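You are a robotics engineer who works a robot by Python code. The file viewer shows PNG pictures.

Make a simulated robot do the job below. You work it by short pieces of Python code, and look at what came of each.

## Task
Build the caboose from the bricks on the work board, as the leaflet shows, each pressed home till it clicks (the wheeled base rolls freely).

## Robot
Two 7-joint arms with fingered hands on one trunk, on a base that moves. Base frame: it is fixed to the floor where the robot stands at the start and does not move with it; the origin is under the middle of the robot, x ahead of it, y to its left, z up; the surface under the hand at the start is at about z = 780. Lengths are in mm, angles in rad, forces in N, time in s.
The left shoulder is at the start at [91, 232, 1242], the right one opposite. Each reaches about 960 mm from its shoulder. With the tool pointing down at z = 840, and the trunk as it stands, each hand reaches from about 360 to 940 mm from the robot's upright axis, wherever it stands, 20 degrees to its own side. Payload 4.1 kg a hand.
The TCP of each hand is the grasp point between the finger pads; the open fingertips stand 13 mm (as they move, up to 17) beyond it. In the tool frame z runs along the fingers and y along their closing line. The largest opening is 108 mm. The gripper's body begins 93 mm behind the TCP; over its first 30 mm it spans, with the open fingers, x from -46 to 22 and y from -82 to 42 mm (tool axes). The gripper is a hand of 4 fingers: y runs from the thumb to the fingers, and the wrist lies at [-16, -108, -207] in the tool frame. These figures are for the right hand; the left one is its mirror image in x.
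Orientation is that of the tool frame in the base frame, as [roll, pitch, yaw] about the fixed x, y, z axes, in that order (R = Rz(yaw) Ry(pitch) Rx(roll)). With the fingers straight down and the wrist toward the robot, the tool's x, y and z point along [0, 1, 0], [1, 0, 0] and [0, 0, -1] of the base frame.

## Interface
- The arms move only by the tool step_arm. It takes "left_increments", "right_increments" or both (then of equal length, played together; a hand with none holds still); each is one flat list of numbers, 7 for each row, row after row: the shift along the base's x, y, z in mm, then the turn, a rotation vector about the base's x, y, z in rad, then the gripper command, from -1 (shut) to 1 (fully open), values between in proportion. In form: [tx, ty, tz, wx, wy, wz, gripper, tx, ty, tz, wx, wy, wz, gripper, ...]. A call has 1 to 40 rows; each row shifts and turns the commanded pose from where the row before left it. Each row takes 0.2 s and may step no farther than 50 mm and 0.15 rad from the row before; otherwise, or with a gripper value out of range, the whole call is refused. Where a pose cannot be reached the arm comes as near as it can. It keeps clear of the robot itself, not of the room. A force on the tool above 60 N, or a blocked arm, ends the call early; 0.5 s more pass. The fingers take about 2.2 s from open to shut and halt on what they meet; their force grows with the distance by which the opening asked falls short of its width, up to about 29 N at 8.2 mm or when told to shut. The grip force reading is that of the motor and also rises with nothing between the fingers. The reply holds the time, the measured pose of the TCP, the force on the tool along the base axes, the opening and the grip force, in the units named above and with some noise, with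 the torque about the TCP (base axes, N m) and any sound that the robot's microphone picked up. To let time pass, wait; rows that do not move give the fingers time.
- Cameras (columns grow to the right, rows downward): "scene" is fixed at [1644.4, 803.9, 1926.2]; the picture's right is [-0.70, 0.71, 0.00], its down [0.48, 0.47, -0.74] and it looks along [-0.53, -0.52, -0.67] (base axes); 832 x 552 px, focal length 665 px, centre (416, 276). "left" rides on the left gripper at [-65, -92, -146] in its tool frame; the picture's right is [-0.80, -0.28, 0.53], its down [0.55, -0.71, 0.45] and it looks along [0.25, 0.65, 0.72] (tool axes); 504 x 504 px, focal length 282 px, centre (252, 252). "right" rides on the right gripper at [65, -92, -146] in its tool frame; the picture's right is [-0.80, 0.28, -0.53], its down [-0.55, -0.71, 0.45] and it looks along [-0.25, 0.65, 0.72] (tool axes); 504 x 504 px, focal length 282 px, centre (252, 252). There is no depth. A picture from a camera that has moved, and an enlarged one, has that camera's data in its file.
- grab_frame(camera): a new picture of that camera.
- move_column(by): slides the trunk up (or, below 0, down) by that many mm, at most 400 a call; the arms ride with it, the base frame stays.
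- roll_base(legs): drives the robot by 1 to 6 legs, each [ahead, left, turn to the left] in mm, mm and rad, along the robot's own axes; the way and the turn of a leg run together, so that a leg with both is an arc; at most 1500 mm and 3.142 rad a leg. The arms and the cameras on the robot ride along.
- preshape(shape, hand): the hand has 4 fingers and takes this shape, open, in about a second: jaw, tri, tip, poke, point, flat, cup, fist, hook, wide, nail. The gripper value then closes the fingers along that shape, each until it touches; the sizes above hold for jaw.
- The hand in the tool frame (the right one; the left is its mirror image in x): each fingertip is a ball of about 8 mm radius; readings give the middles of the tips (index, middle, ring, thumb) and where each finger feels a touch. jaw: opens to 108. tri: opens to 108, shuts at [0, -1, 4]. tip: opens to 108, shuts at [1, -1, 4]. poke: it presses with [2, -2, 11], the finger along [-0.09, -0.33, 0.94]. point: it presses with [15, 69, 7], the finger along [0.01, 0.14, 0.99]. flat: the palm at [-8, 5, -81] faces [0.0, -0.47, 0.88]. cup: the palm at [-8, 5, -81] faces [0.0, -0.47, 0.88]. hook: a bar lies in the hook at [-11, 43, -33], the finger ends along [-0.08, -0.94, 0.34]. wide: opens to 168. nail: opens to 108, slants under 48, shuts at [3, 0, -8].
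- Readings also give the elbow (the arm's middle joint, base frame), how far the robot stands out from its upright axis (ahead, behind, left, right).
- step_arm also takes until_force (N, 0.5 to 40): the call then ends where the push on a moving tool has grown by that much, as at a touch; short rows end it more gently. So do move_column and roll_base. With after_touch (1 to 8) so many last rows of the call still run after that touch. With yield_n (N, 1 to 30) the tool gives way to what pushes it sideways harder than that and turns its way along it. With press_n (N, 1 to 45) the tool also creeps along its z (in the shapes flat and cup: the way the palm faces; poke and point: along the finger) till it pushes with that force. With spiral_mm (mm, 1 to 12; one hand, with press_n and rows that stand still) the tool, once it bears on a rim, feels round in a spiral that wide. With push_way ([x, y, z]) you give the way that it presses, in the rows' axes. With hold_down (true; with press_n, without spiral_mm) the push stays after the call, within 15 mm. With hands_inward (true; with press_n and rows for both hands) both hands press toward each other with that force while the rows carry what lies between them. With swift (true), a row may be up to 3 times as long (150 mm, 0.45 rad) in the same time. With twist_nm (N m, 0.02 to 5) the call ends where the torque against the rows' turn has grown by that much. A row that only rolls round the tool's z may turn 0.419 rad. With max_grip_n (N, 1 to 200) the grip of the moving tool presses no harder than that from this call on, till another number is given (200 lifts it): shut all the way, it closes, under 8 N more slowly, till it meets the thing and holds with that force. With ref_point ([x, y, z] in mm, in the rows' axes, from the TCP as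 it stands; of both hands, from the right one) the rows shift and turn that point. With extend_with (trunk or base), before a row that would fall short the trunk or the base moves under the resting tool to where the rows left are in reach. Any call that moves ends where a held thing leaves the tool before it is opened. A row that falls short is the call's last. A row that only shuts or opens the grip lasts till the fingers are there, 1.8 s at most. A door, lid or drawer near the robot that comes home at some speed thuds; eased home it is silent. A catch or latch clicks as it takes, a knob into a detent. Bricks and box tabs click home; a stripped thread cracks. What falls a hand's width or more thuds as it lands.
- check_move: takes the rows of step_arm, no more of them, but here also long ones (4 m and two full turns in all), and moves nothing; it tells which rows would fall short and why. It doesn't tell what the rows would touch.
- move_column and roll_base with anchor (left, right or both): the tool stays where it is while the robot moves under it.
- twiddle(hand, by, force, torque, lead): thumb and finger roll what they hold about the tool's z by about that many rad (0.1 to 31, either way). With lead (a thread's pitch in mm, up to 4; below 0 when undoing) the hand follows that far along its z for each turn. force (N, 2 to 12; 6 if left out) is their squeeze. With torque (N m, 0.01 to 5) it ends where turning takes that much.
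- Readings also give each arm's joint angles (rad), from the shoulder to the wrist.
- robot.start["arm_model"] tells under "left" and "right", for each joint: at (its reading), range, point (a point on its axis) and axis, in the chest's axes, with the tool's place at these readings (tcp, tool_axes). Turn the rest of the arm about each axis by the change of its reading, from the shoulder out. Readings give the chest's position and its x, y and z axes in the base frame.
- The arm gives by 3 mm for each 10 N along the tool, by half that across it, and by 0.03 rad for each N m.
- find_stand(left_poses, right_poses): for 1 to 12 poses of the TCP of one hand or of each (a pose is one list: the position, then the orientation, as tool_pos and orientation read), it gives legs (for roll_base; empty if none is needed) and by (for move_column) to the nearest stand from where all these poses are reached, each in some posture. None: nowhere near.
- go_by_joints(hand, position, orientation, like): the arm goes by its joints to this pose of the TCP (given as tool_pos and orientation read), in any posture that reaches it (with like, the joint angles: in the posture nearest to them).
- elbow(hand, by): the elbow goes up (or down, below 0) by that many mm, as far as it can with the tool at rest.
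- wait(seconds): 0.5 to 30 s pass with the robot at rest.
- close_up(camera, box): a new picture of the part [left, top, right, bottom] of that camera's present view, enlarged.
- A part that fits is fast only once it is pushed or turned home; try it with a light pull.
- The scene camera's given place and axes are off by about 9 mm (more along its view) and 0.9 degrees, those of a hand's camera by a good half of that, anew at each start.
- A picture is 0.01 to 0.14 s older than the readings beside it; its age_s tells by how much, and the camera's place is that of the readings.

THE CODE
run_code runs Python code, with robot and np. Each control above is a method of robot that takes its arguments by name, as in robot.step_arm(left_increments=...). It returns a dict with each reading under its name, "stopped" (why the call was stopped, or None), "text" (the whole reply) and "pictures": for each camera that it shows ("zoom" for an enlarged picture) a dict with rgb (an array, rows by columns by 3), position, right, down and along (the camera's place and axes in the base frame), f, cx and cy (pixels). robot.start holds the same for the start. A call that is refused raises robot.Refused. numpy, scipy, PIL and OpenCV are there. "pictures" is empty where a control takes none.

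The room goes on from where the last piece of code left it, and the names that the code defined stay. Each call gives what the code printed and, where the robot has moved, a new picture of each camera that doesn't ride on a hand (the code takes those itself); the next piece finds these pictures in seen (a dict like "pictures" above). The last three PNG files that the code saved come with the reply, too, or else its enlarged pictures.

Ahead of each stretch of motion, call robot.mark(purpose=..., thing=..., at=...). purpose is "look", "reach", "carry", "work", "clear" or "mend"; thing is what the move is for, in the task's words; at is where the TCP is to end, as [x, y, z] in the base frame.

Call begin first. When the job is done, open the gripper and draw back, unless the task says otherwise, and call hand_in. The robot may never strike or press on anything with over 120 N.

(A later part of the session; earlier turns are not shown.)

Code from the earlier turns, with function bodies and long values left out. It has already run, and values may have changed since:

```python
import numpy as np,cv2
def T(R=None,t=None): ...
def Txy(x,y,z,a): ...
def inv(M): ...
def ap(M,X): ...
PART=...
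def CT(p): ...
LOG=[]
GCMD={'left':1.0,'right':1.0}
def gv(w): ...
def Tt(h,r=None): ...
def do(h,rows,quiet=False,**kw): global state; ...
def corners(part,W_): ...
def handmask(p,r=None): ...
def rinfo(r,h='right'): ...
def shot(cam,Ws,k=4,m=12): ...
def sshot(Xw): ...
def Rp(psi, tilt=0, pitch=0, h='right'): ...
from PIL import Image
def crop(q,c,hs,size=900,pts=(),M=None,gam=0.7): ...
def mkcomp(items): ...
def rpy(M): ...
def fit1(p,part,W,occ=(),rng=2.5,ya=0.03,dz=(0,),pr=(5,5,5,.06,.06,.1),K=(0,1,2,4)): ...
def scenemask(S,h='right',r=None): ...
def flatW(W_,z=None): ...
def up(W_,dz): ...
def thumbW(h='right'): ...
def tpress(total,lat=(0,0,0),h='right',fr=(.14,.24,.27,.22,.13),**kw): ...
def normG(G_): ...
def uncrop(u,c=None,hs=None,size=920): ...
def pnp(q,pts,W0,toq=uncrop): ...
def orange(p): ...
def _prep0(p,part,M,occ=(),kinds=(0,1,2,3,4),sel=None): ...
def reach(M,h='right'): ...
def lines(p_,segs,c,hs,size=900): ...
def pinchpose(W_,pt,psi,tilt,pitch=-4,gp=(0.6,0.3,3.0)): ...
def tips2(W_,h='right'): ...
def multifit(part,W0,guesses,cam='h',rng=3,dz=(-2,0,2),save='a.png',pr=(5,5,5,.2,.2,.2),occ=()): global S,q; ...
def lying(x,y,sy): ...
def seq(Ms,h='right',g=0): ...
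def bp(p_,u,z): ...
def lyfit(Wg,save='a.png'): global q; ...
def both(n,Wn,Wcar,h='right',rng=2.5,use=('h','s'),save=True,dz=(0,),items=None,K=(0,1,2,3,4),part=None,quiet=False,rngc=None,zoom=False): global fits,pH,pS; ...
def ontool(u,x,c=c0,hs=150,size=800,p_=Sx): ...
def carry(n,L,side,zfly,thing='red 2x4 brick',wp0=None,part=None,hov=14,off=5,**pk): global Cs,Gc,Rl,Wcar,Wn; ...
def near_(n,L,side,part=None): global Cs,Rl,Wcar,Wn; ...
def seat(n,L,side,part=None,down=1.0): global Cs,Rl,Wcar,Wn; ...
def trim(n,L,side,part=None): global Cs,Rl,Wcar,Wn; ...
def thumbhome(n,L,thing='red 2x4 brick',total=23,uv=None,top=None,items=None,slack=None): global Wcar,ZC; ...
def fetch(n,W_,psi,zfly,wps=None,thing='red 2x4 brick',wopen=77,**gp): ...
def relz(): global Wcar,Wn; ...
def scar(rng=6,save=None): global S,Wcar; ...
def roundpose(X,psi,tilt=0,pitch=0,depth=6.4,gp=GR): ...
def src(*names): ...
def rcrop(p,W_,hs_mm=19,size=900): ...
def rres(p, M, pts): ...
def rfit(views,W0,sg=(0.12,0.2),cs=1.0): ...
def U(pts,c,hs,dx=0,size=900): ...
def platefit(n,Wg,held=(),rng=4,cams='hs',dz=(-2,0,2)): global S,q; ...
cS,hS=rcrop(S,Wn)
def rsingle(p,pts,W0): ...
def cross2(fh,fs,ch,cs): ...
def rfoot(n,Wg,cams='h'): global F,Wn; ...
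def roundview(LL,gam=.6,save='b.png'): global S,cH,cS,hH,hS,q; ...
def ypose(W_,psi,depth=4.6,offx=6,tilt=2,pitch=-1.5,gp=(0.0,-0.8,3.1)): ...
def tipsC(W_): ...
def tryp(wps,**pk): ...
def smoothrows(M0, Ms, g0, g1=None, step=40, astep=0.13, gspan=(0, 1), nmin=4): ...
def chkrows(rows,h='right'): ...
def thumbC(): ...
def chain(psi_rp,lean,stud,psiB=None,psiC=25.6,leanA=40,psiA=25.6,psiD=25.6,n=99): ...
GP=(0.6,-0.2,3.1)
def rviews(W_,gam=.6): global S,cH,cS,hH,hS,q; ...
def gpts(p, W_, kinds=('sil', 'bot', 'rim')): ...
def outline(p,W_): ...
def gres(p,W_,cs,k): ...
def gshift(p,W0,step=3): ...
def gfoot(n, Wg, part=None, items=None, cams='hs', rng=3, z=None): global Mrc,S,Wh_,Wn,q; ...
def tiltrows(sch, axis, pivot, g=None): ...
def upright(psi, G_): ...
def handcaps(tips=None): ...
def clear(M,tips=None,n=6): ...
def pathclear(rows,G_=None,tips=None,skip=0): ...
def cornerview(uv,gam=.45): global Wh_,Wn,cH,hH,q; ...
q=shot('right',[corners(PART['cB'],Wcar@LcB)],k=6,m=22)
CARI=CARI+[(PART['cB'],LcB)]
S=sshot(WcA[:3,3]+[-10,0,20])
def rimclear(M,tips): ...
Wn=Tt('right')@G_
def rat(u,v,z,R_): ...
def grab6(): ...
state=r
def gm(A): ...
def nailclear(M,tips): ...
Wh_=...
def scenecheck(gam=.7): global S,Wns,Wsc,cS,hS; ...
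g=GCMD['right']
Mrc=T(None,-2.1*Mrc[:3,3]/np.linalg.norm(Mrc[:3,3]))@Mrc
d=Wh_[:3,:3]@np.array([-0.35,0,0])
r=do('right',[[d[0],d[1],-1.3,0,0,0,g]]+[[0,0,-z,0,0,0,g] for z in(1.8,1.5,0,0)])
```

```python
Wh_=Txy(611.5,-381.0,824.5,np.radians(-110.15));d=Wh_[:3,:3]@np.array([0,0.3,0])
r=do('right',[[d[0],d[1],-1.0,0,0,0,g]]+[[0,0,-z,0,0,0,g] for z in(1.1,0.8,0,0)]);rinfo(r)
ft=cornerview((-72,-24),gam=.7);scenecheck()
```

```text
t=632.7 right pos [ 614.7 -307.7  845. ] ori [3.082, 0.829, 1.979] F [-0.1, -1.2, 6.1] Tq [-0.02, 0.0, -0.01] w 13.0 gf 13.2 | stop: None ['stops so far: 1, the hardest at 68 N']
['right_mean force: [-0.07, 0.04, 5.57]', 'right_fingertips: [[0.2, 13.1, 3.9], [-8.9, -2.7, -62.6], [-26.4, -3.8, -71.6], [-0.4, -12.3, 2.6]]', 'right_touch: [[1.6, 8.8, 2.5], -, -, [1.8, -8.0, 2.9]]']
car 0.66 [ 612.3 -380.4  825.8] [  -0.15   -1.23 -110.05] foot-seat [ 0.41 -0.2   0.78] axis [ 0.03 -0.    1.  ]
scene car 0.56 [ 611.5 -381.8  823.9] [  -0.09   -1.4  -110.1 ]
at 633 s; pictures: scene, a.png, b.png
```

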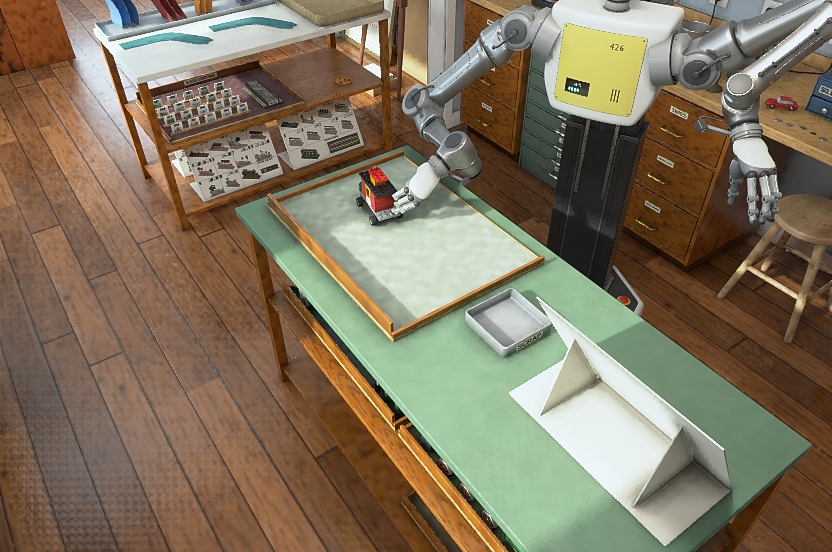

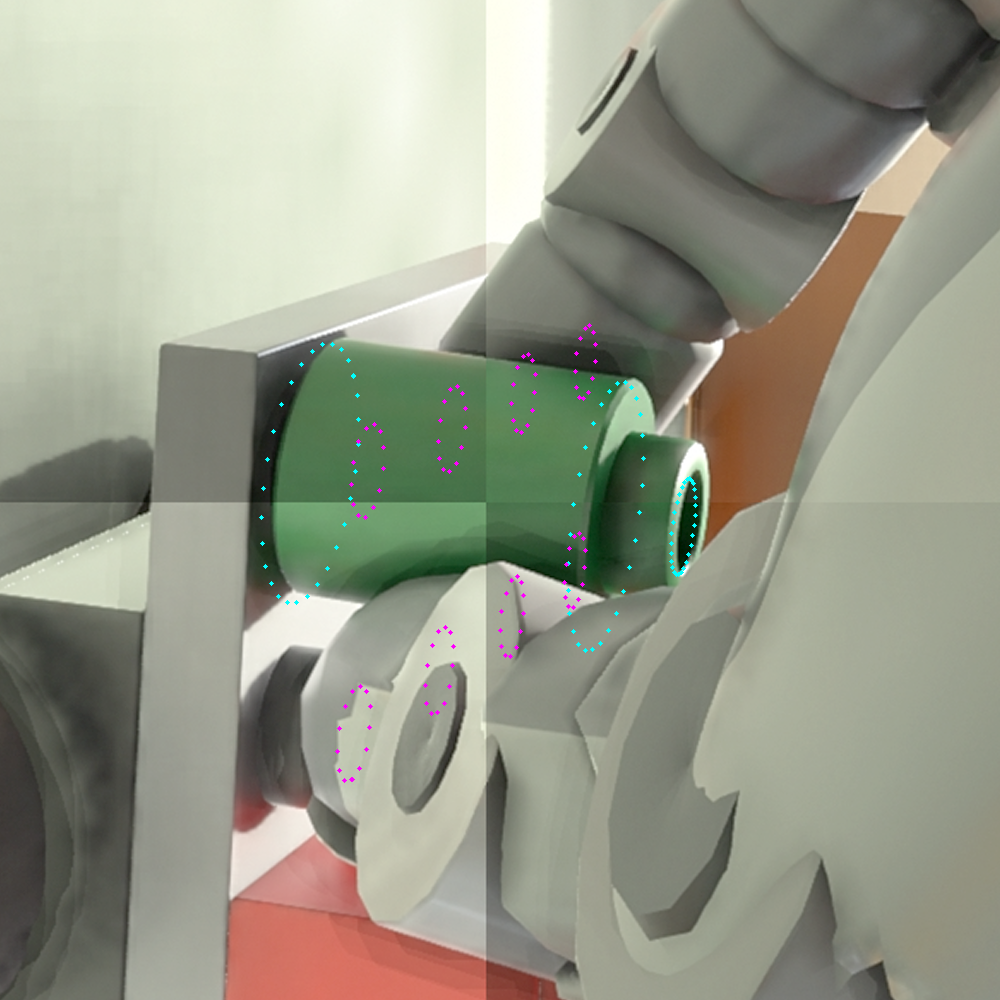

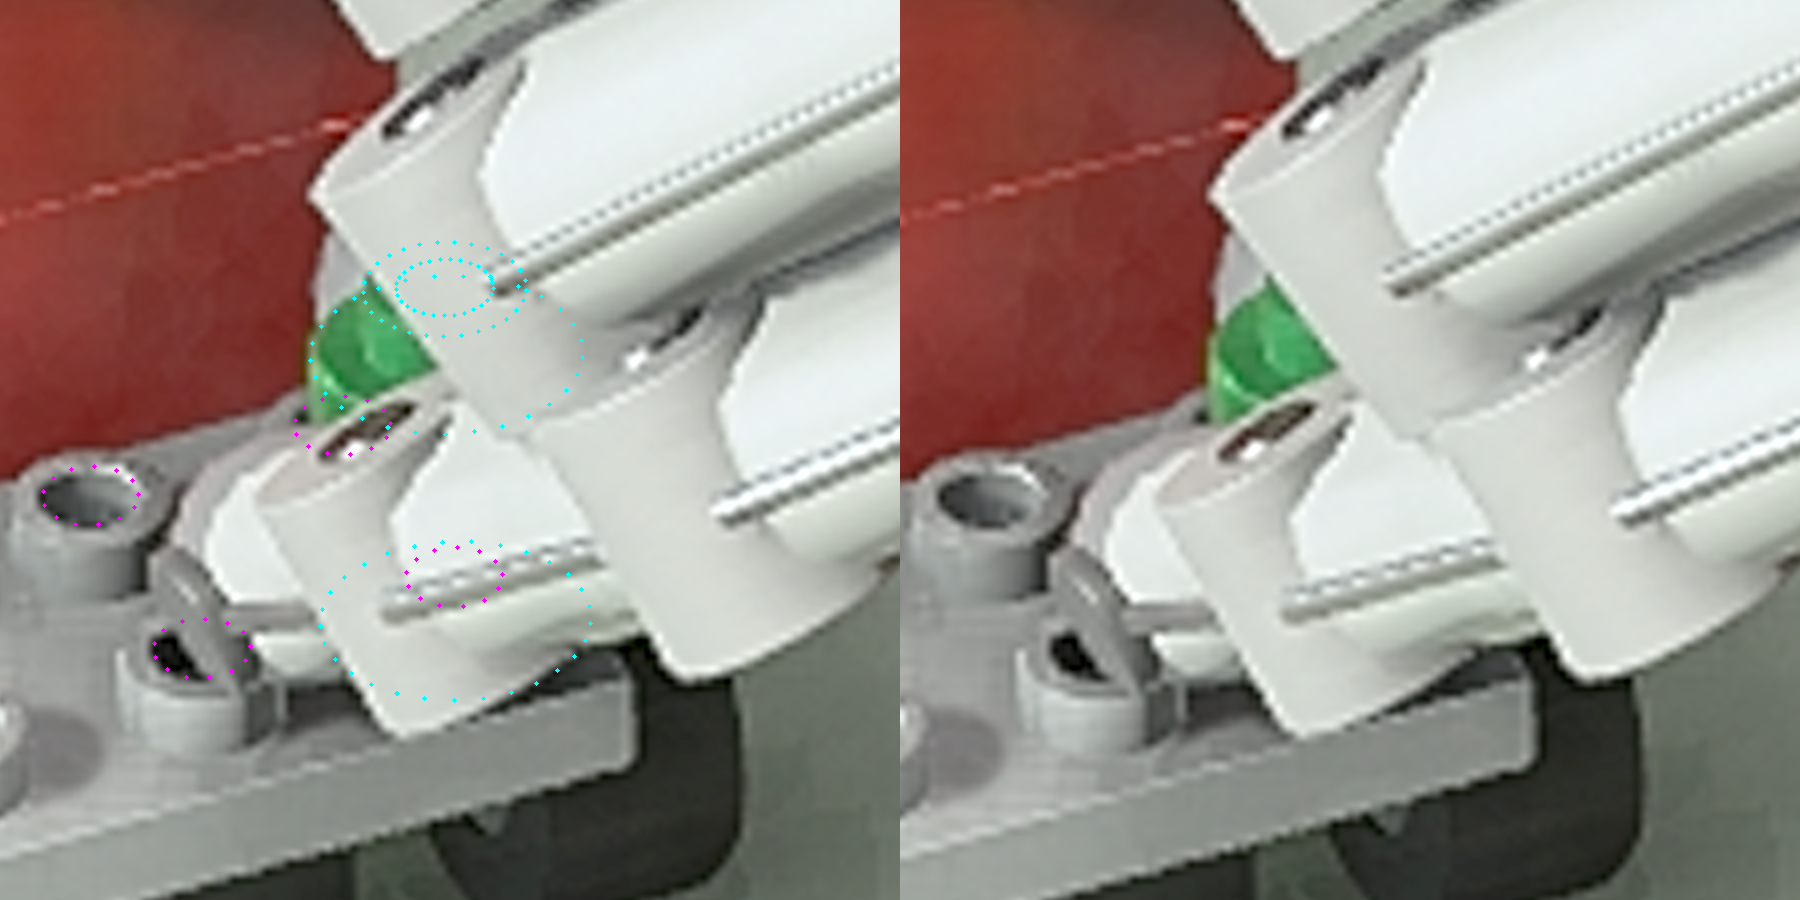

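```python
Rl_=Rp(26);mid=ap(q['tool'],GP)-Wn[:3,3];print('before: across',round(mid@Rl_[:,0],2),'along',round(mid@Rl_[:,1],2),'z',round(mid[2],2))
xo=Rl_[:,0];yo=Rl_[:,1]
robot.mark(purpose='mend',thing='green round brick',at=[float(v) for v in Tt('right')[:3,3]+xo*4+[0,0,3]])
rows=[[0,0,2.3,0,0,0,g],[0,0,0,0,0,0,gv(16)],list(xo*1.5+[0,0,1.0])+[0,0,0,gv(20)],list(xo*1.5+[0,0,1.0])+[0,0,0,gv(21)],list(xo*0.5)+[0,0,0,gv(21)]]
r=do('right',rows);rinfo(r)
LcA=Txy(-72,-24,25.6,0)
def cornerfree(dz=1.3):
    global Wh_,Wn,Mrc
    q_=shot('right',[corners(p_,Wh_@L_) for p_,L_ in CARI],m=12);handmask(q_)
    f=fit1(q_,mkcomp(CARI+[(PART['cA'],up(LcA,dz))]),flatW(Wh_,824.5),rng=4,dz=(-1.5,0,1.5),pr=(5,5,3,.03,.03,.1));Wh_=CT(q_)@f['M'];Mrc=f['M']@up(LcA,dz)
    cornerview((-72,-24),gam=.7);mid=ap(q['tool'],GP)-Wn[:3,3];print('pinch: across',round(mid@xo,2),'along',round(mid@yo,2),'z',round(mid[2],2));return mid
mid=cornerfree();scenecheck()
```

```text
before: across -4.34 along 0.62 z -7.45
t=634.2 right pos [ 614.  -305.3  847.6] ori [3.086, 0.828, 1.982] F [-0.6, 0.0, -0.2] Tq [0.0, 0.01, 0.0] w 20.1 gf 0.0 | stop: None ['stops so far: 1, the hardest at 68 N']
['right_fingertips: [[1.0, 16.8, 4.1], [-9.1, -3.9, -61.6], [-27.8, -4.1, -69.1], [0.2, -17.9, 2.5]]']
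car 0.64 [ 609.4 -381.3  824.1] [  -0.42    0.2  -109.58] foot-seat [-0.07  0.02  1.28] axis [-0. -0.  1.]
pinch: across -2.56 along 1.19 z -5.97
scene car 0.57 [ 611.4 -382.1  823.4] [  -0.15   -0.16 -109.73]
at 635 s; pictures: scene, a.png, b.png
```

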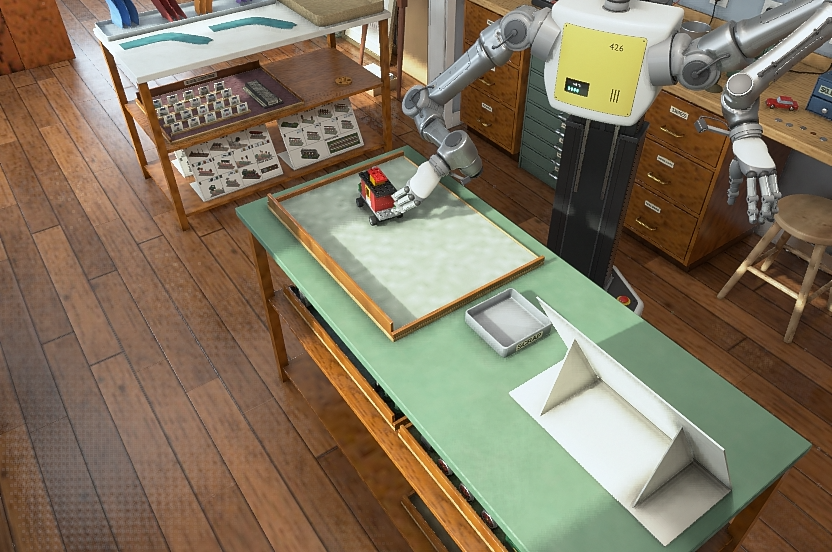

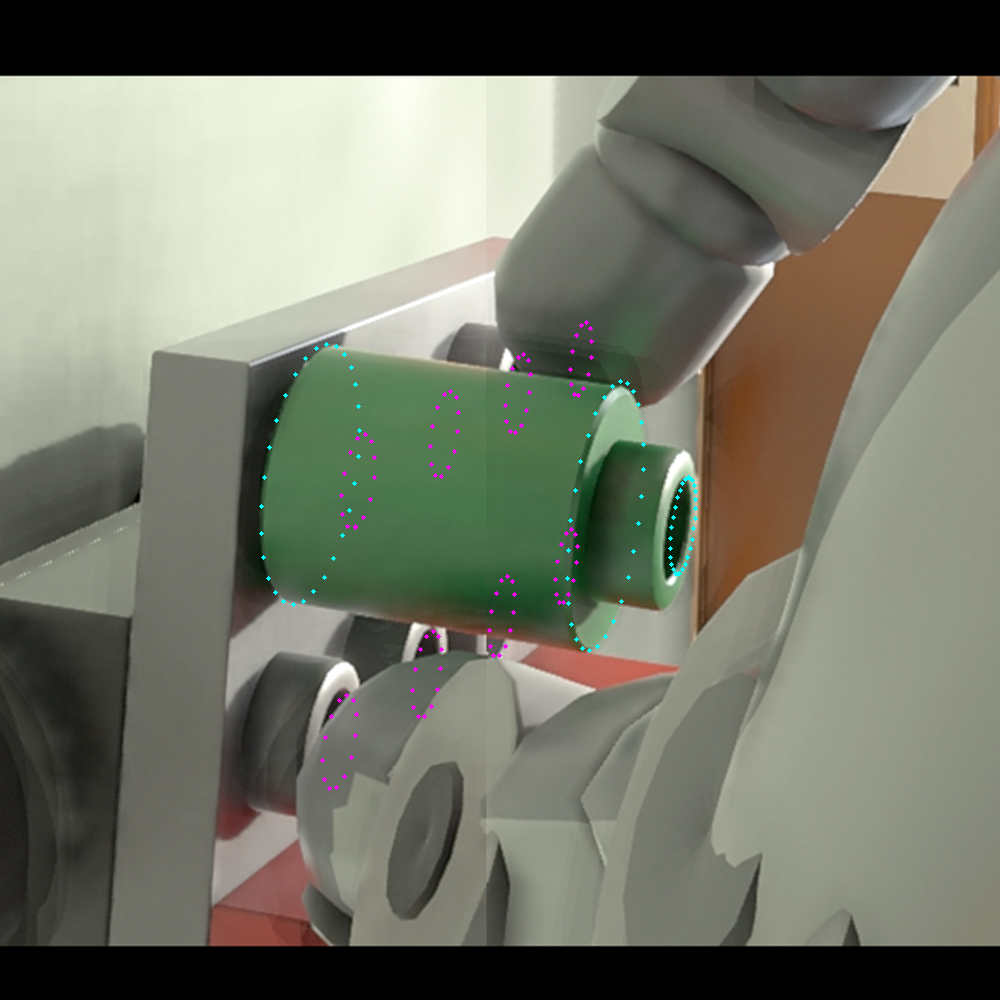

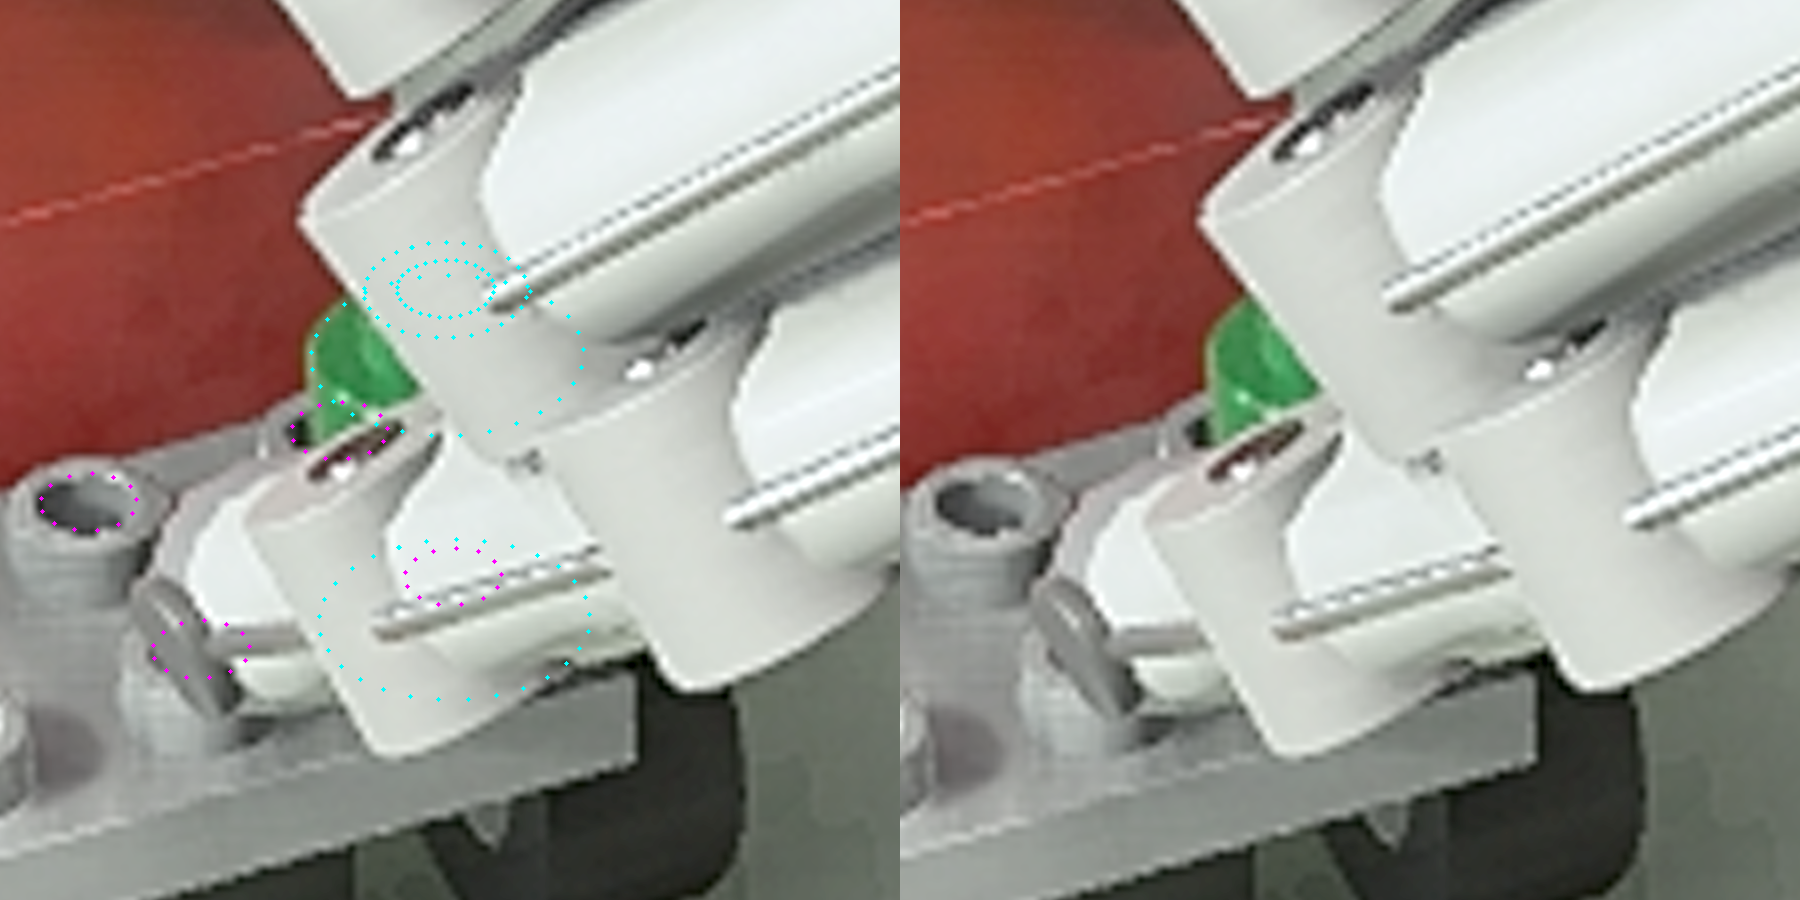

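```python
mid=cornerfree()
scenecheck()
print(state['text'])
for l in LOG[-8:]:
    print(np.round(np.array(l[1]),2).tolist(), l[2])
```

```text
car 0.63 [ 609.4 -381.3  824.1] [  -0.37    0.2  -109.6 ] foot-seat [0.05 0.18 1.18] axis [-0. -0.  1.]
pinch: across -2.38 along 1.14 z -5.87
scene car 0.57 [ 611.4 -382.1  823.4] [  -0.15   -0.16 -109.73]
time: 634.2
left_tool_pos: [304.6, 465.2, 1068.6]
left_orientation: [2.842, -0.002, 2.428]
left_wrist_force: [0.5, 0.2, 0.3]
left_ft_torque: [-0.03, -0.01, 0.01]
left_grip_width: 107.4
left_grip_force: 0.1
left_shape: jaw
left_fingertips: [[-8.8, 60.7, 3.7], [10.1, 62.3, 3.3], [28.0, 61.9, -0.4], [6.4, -60.5, 2.5]]
left_joint angles: [-0.052, 2.328, -0.094, 2.515, -2.316, 1.056, -1.075]
left_elbow: [-16.8, 460.1, 1476.4]
right_tool_pos: [614.0, -305.3, 847.6]
right_orientation: [3.086, 0.828, 1.982]
right_wrist_force: [-0.6, 0.0, -0.2]
right_ft_torque: [0.0, 0.01, 0.0]
right_grip_width: 20.1
right_grip_force: 0.0
right_shape: tip
right_fingertips: [[1.0, 16.8, 4.1], [-9.1, -3.9, -61.6], [-27.8, -4.1, -69.1], [0.2, -17.9, 2.5]]
right_joint angles: [0.169, 0.838, -0.768, 2.15, -0.333, -1.552, 0.492]
right_elbow: [283.4, -520.4, 956.7]
right joints allow a turn about the tool's z of: [2.618, -4.887]
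trunk travel left (down, up): [-727.0, 213.0]
robot x, y, heading: [5.0, -70.3, 0.256]
stands out: [564.0, 289.0, 605.0, 587.0]
chest position: [12.4, -70.0, 1219.2]
chest axes: [[0.9673, 0.2536, -0.0022], [-0.2536, 0.9673, -0.0002], [0.002, 0.0008, 1.0]]
stops so far: 1, the hardest at 68 N
[[2.33, -8.66, 2.23, 0.0, 0.0, 0.0, -0.54], [1.56, -18.68, 5.66, -0.0, -0.0, -0.0, -0.54], [-3.54, -27.53, 11.0, -0.11, -0.04, -0.03, -0.54], [-5.9, -14.83, 3.1, -0.13, -0.04, -0.03, -0.52], [-10.37, -9.11, -0.21, -0.12, -0.03, -0.02, -0.49], [-14.15, -7.52, -0.48, -0.13, -0.03, -0.02, -0.45], [-16.02, -5.69, -0.77, -0.13, -0.02, -0.02, -0.42], [-15.98, -3.63, -1.1, -0.13, -0.02, -0.02, -0.39], [-14.03, -1.33, -1.45, -0.13, -0.02, -0.02, -0.35], [-11.85, 2.19, -9.69, -0.13, -0.02, -0.02, -0.35], [-8.41, 4.04, -13.97, -0.09, -0.01, -0.02, -0.35], [-3.83, 2.32, -6.73, -0.04, -0.0, -0.01, -0.35]] {}
[[-0.16, -0.24, -4.08, 0.0, -0.0, 0.0, -0.36], [-0.34, -0.52, -8.74, 0.0, -0.0, 0.0, -0.38], [-0.34, -0.52, -8.74, 0.0, -0.0, 0.0, -0.4], [-0.16, -0.24, -4.08, 0.0, -0.0, 0.0, -0.41]] {'until_force': 5}
[[0.35, -0.57, 1.0, 0.0, 0.0, 0.0, -0.5], [0.0, 0.0, 0.0, 0.0, 0.0, 0.0, -0.88], [0.0, 0.0, 0.0, 0.0, 0.0, 0.0, -0.88], [0.0, 0.0, 0.0, 0.0, 0.0, 0.0, -0.88], [0.0, 0.0, 3.0, 0.0, 0.0, 0.0, -0.88], [0.0, 0.0, 9.0, 0.0, 0.0, 0.0, -0.88]] {'max_grip_n': 13}
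[[-6.96, 8.44, 4.94, -0.0, -0.01, 0.01, -0.88], [-14.19, 18.76, 9.98, -0.0, -0.01, 0.01, -0.88], [-9.74, 26.76, 9.66, -0.0, -0.01, 0.02, -0.88], [0.12, 30.08, 5.57, -0.0, -0.0, 0.03, -0.88], [0.42, 32.94, 4.4, -0.0, 0.0, 0.03, -0.88], [0.72, 33.23, 3.47, 0.0, 0.0, 0.04, -0.88], [1.01, 30.95, 2.8, 0.0, 0.0, 0.04, -0.88], [4.61, 28.61, 2.45, 0.0, 0.0, 0.05, -0.88], [18.81, 30.98, 2.34, 0.0, 0.0, 0.06, -0.88], [26.91, 24.28, 1.7, 0.0, -0.0, 0.05, -0.88], [27.71, 7.43, 0.39, -0.0, -0.0, 0.02, -0.88], [33.64, -4.12, -3.41, 0.0, 0.0, 0.0, -0.88], [15.62, -11.64, -4.39, 0.0, 0.0, 0.0, -0.88], [4.51, -11.73, -2.98, 0.0, 0.0, 0.0, -0.88]] {}
[[-0.15, -2.0, -2.43, 0.0, 0.0, 0.0, -0.88], [-0.13, -1.69, -2.05, 0.0, 0.0, 0.0, -0.88], [-0.06, -0.76, -0.92, 0.0, 0.0, 0.0, -0.88]] {}
[[0.12, 0.33, -1.3, 0.0, 0.0, 0.0, -0.88], [0.0, 0.0, -1.8, 0.0, 0.0, 0.0, -0.88], [0.0, 0.0, -1.5, 0.0, 0.0, 0.0, -0.88], [0.0, 0.0, 0.0, 0.0, 0.0, 0.0, -0.88], [0.0, 0.0, 0.0, 0.0, 0.0, 0.0, -0.88]] {}
[[0.28, -0.1, -1.0, 0.0, 0.0, 0.0, -0.88], [0.0, 0.0, -1.1, 0.0, 0.0, 0.0, -0.88], [0.0, 0.0, -0.8, 0.0, 0.0, 0.0, -0.88], [0.0, 0.0, 0.0, 0.0, 0.0, 0.0, -0.88], [0.0, 0.0, 0.0, 0.0, 0.0, 0.0, -0.88]] {}
[[0.0, 0.0, 2.3, 0.0, 0.0, 0.0, -0.88], [0.0, 0.0, 0.0, 0.0, 0.0, 0.0, -0.7], [-0.66, 1.35, 1.0, 0.0, 0.0, 0.0, -0.63], [-0.66, 1.35, 1.0, 0.0, 0.0, 0.0, -0.61], [-0.22, 0.45, 0.0, 0.0, 0.0, 0.0, -0.61]] {}
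at 635 s; pictures: a.png, b.png
```

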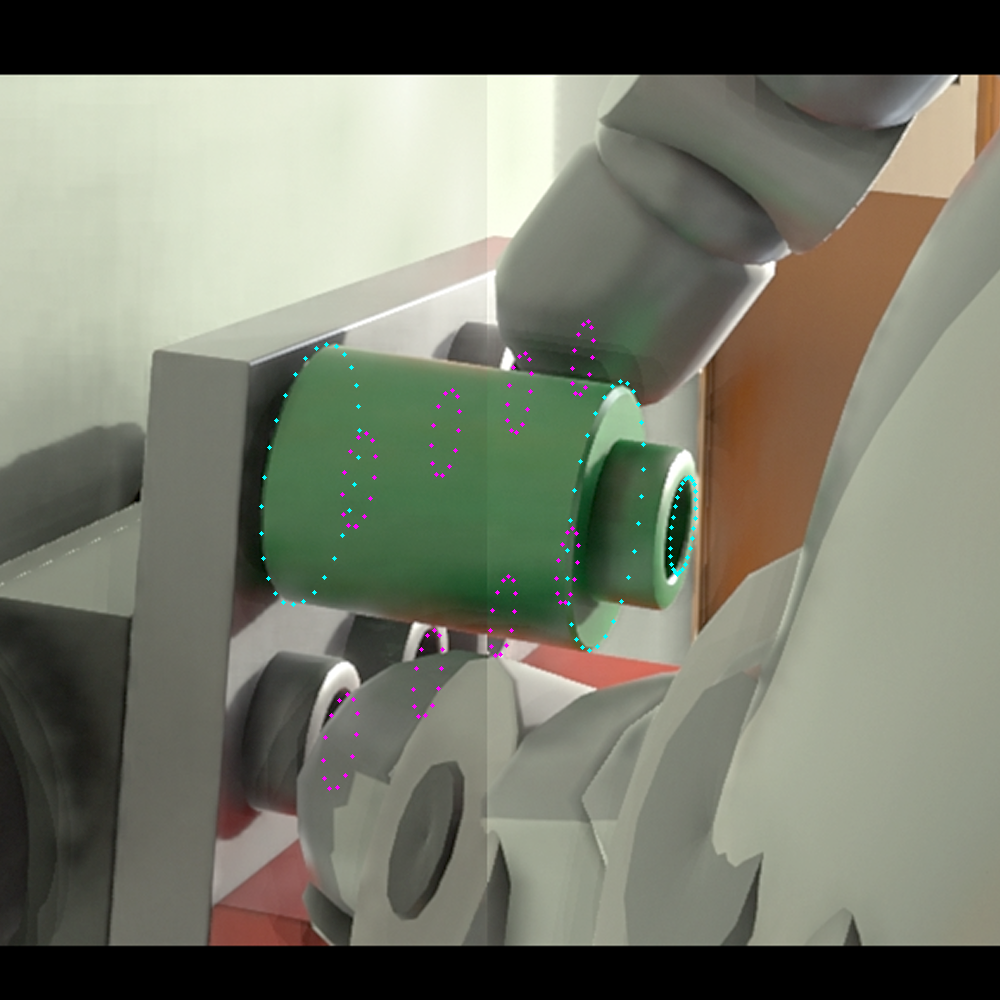

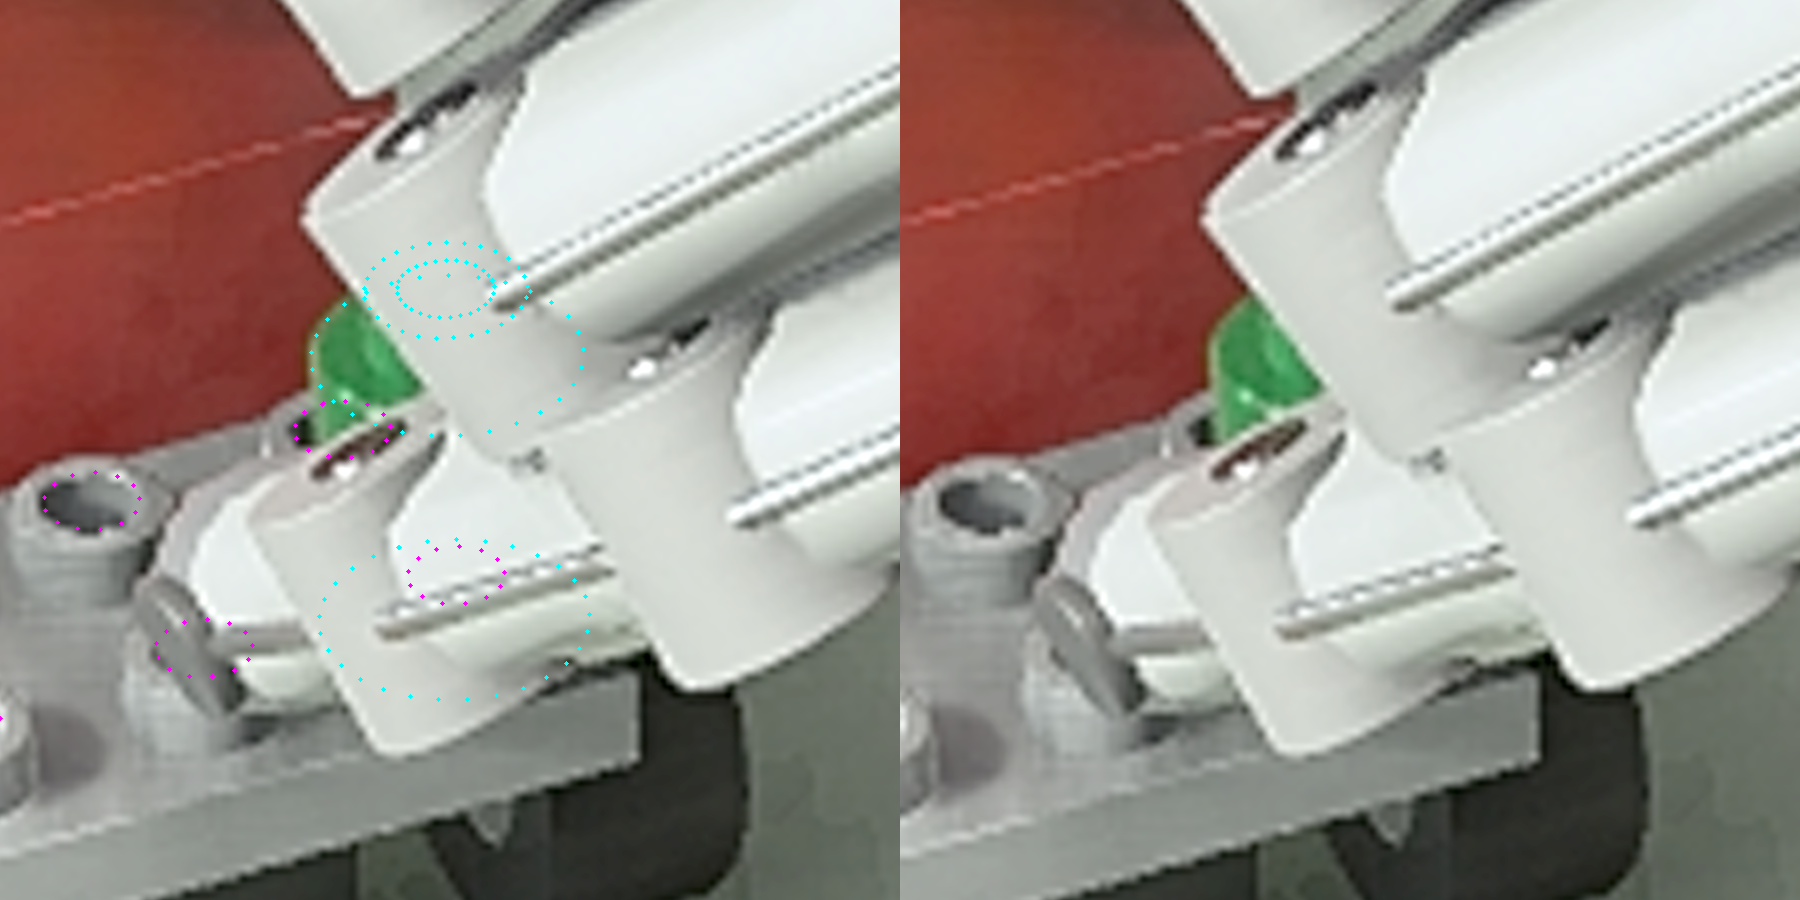

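```python
d=2.6*xo-1.0*yo+np.array([0,0,1.2])
g=GCMD['right']
robot.mark(purpose='mend',thing='green round brick',at=[float(v) for v in Tt('right')[:3,3]+d])
do('right',[list(d*0.6)+[0,0,0,g],list(d*0.4)+[0,0,0,g]])
mid=cornerfree()
print(tipsC(Wh_))
```

```text
t=635.3 right pos [ 610.6 -303.6  849.2] ori [3.086, 0.828, 1.982] F [0.6, -0.4, -0.4] Tq [-0.02, 0.03, 0.0] w 22.3 gf 0.0 | stop: None ['stops so far: 1, the hardest at 68 N']
car 0.6 [ 611.3 -381.   824.1] [  -0.22    0.2  -109.22] foot-seat [0.09 0.32 1.13] axis [-0. -0.  1.]
pinch: across 1.03 along -0.28 z -4.23
[[-84.9, -11.4, 23.2], [-59.5, -36.7, 22.3]]
at 635 s; pictures: scene, a.png
```

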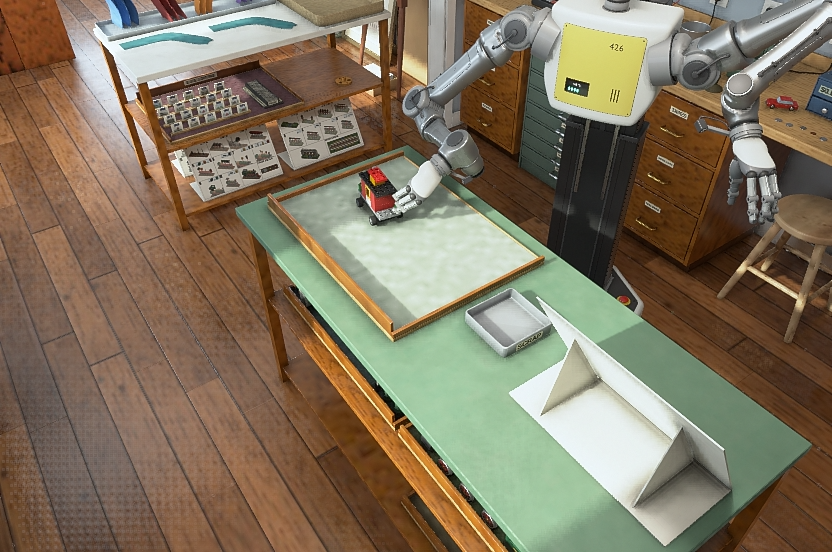

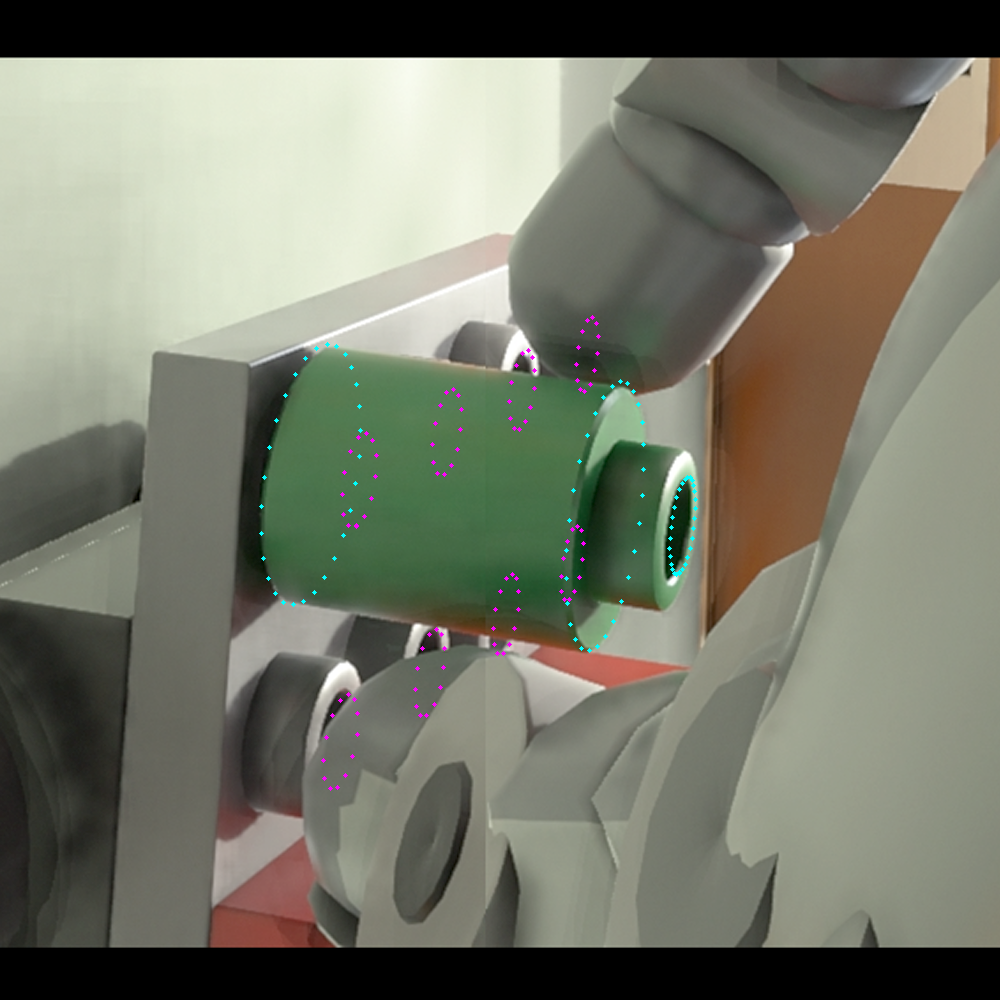

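```python
ms=[cornerfree() for _ in range(4)]
m=np.mean(ms,0);print(m@xo,m@yo,m[2])
scenecheck()
print(GP, ap(Tt('right'),GP)-Wns[:3,3], (ap(Tt('right'),GP)-Wns[:3,3])@xo)
```

```text
car 0.6 [ 611.3 -381.   824.1] [  -0.25    0.2  -109.27] foot-seat [0.08 0.26 1.13] axis [-0.   -0.01  1.  ]
pinch: across 1.0 along -0.25 z -4.23
car 0.6 [ 611.3 -381.   824.1] [  -0.26    0.22 -109.21] foot-seat [0.06 0.21 1.16] axis [-0. -0.  1.]
pinch: across 0.94 along -0.22 z -4.28
car 0.6 [ 611.3 -381.   824.1] [  -0.22    0.2  -109.23] foot-seat [0.09 0.32 1.11] axis [-0.   -0.01  1.  ]
pinch: across 1.02 along -0.27 z -4.21
car 0.6 [ 611.3 -381.   824.1] [  -0.26    0.21 -109.25] foot-seat [0.06 0.22 1.16] axis [-0. -0.  1.]
pinch: across 0.96 along -0.23 z -4.27
0.9792859267030578 -0.2437743973191349 -4.245827019428162
scene car 0.57 [ 611.4 -382.1  823.4] [  -0.15   -0.15 -109.74]
(0.6, -0.2, 3.1) [-2.07  0.88 -3.42] 1.6983126213979873
at 635 s; pictures: a.png, b.png
```

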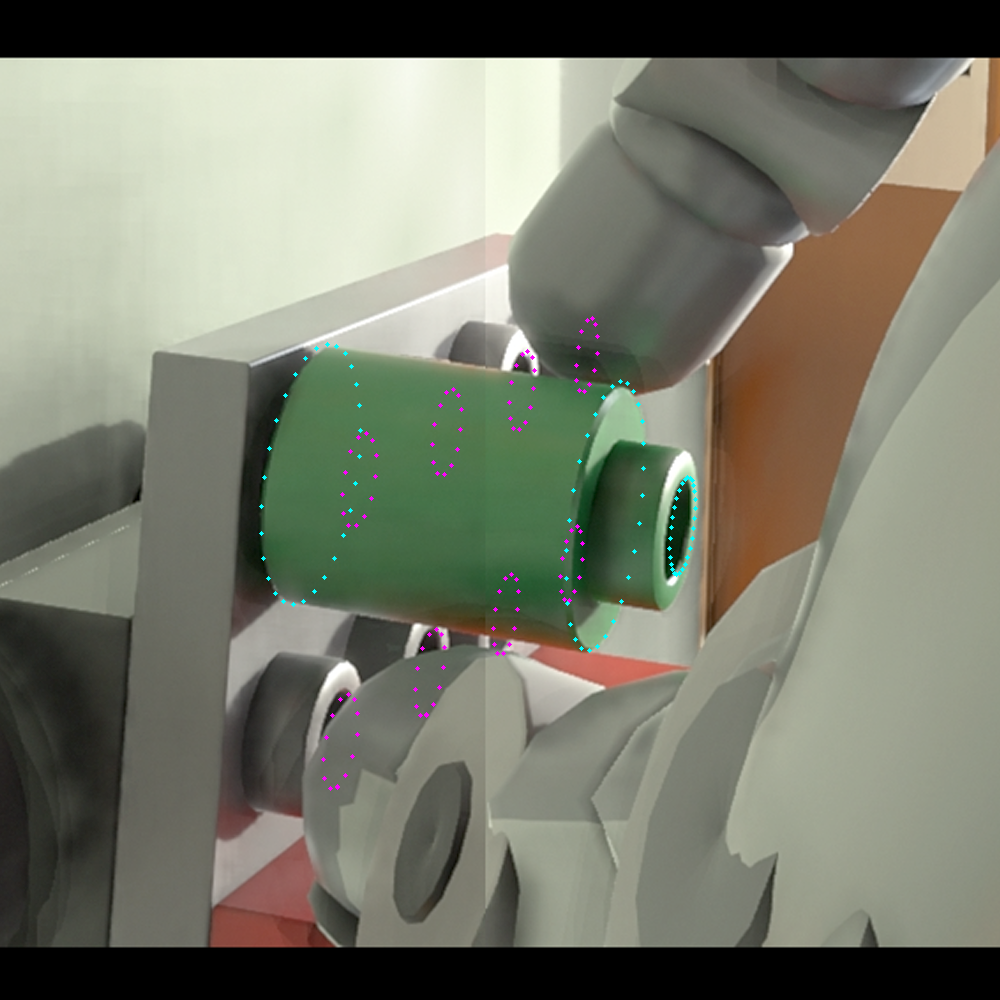

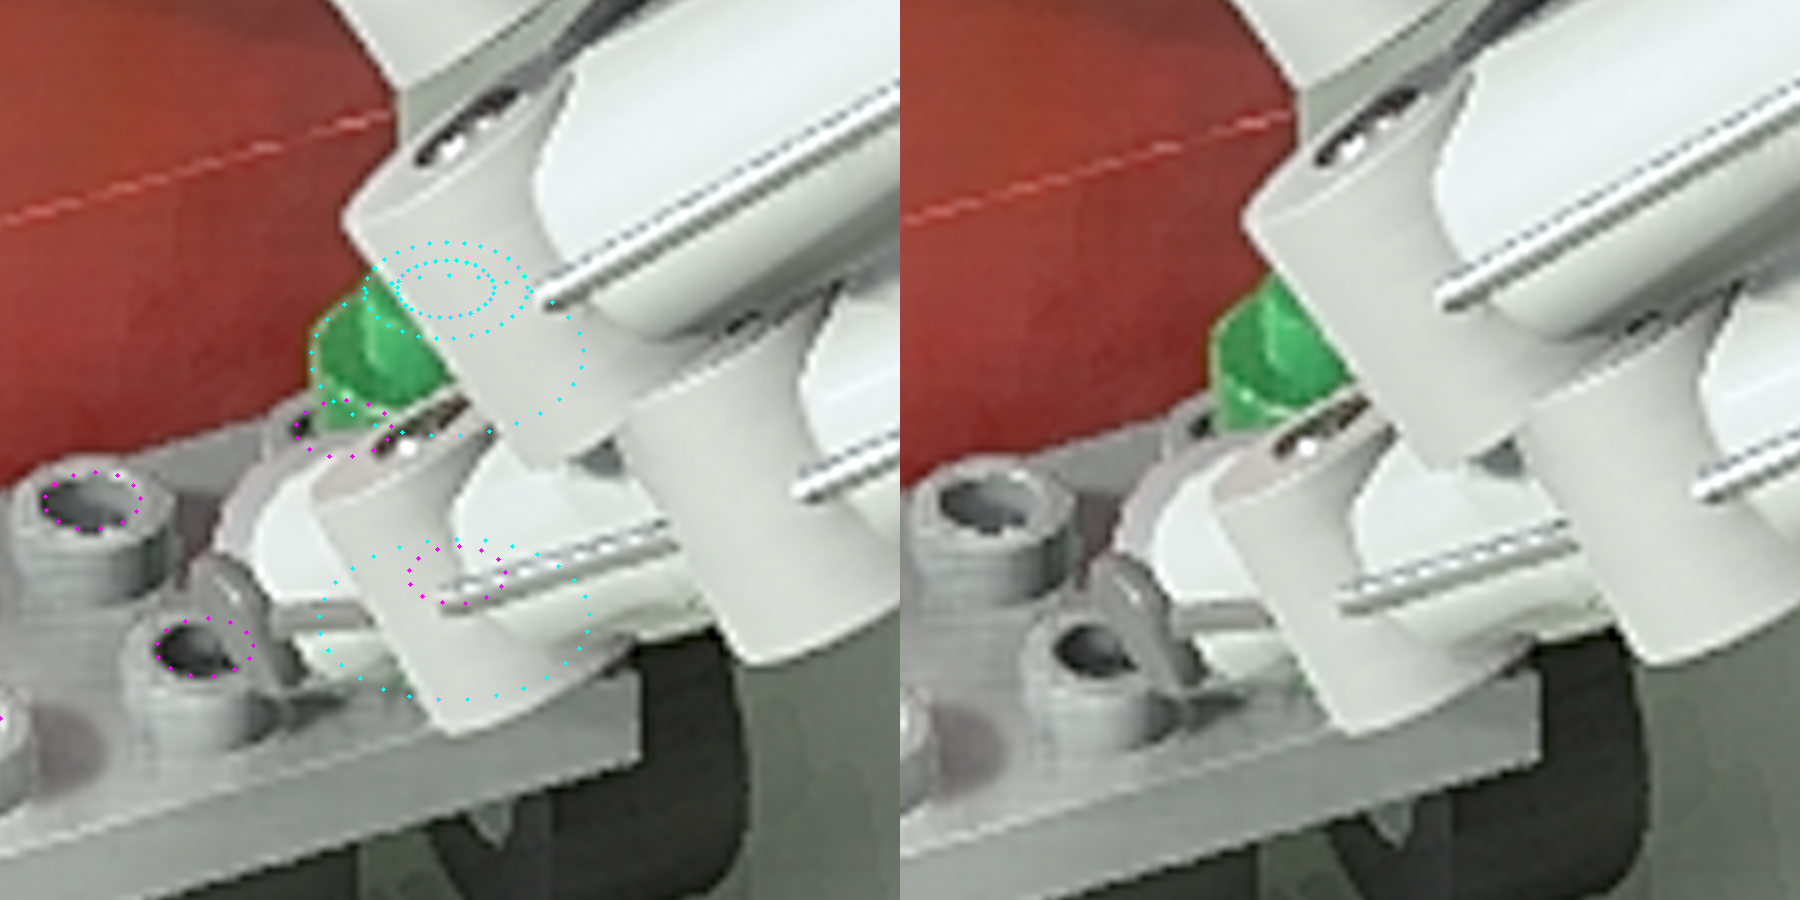

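```python
d=-0.5*xo+np.array([0,0,-0.4])
robot.mark(purpose='reach',thing='green round brick',at=[float(v) for v in Tt('right')[:3,3]+d])
g=gv(6.5)
do('right',[list(d)+[0,0,0,gv(17)],[0,0,0,0,0,0,g],[0,0,0,0,0,0,g],[0,0,0,0,0,0,g]],max_grip_n=11)
mid=cornerfree()
print(tipsC(Wh_));print(state['text'])
```

```text
t=637.3 right pos [ 610.1 -305.2  849.6] ori [3.086, 0.828, 1.982] F [-0.2, -0.5, -0.2] Tq [0.0, -0.01, -0.02] w 13.9 gf 10.7 | stop: None ['stops so far: 1, the hardest at 68 N']
car 0.61 [ 609.2 -383.9  824.7] [  -0.15    0.29 -109.33] foot-seat [0.03 0.05 1.28] axis [ 0. -0.  1.]
pinch: across 1.68 along 1.36 z -5.15
[[-82.9, -15.0, 21.6], [-63.8, -34.0, 21.5]]
time: 637.3
left_tool_pos: [304.6, 465.3, 1068.5]
left_orientation: [2.842, -0.002, 2.428]
left_wrist_force: [-0.2, 0.5, 0.5]
left_mean force: [0.02, -0.15, -0.37]
left_ft_torque: [0.0, 0.0, 0.01]
left_grip_width: 107.4
left_grip_force: 0.1
left_shape: jaw
left_fingertips: [[-8.8, 60.7, 3.7], [10.1, 62.3, 3.3], [28.0, 61.9, -0.4], [6.4, -60.5, 2.5]]
left_joint angles: [-0.052, 2.327, -0.094, 2.515, -2.316, 1.056, -1.075]
left_elbow: [-18.6, 461.3, 1481.5]
right_tool_pos: [610.1, -305.2, 849.6]
right_orientation: [3.086, 0.828, 1.982]
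right_wrist_force: [-0.2, -0.5, -0.2]
right_mean force: [0.04, 0.09, -0.25]
right_ft_torque: [0.0, -0.01, -0.02]
right_grip_width: 13.9
right_grip_force: 10.7
right_shape: tip
right_fingertips: [[0.9, 12.5, 3.7], [-8.6, -3.7, -60.2], [-26.2, -6.4, -69.1], [0.1, -14.4, 3.1]]
right_touch: [[-0.1, 7.2, 3.6], -, -, [0.3, -8.2, 3.4]]
right_joint angles: [0.169, 0.833, -0.771, 2.155, -0.339, -1.56, 0.49]
right_elbow: [285.4, -520.7, 955.8]
right joints allow a turn about the tool's z of: [2.618, -4.887]
trunk travel left (down, up): [-727.0, 213.0]
robot x, y, heading: [5.0, -70.3, 0.256]
stands out: [559.0, 289.0, 605.0, 586.0]
chest position: [12.4, -69.9, 1219.2]
chest axes: [[0.9673, 0.2536, -0.0022], [-0.2536, 0.9673, -0.0003], [0.002, 0.0008, 1.0]]
stops so far: 1, the hardest at 68 N
at 637 s; pictures: scene, a.png
```

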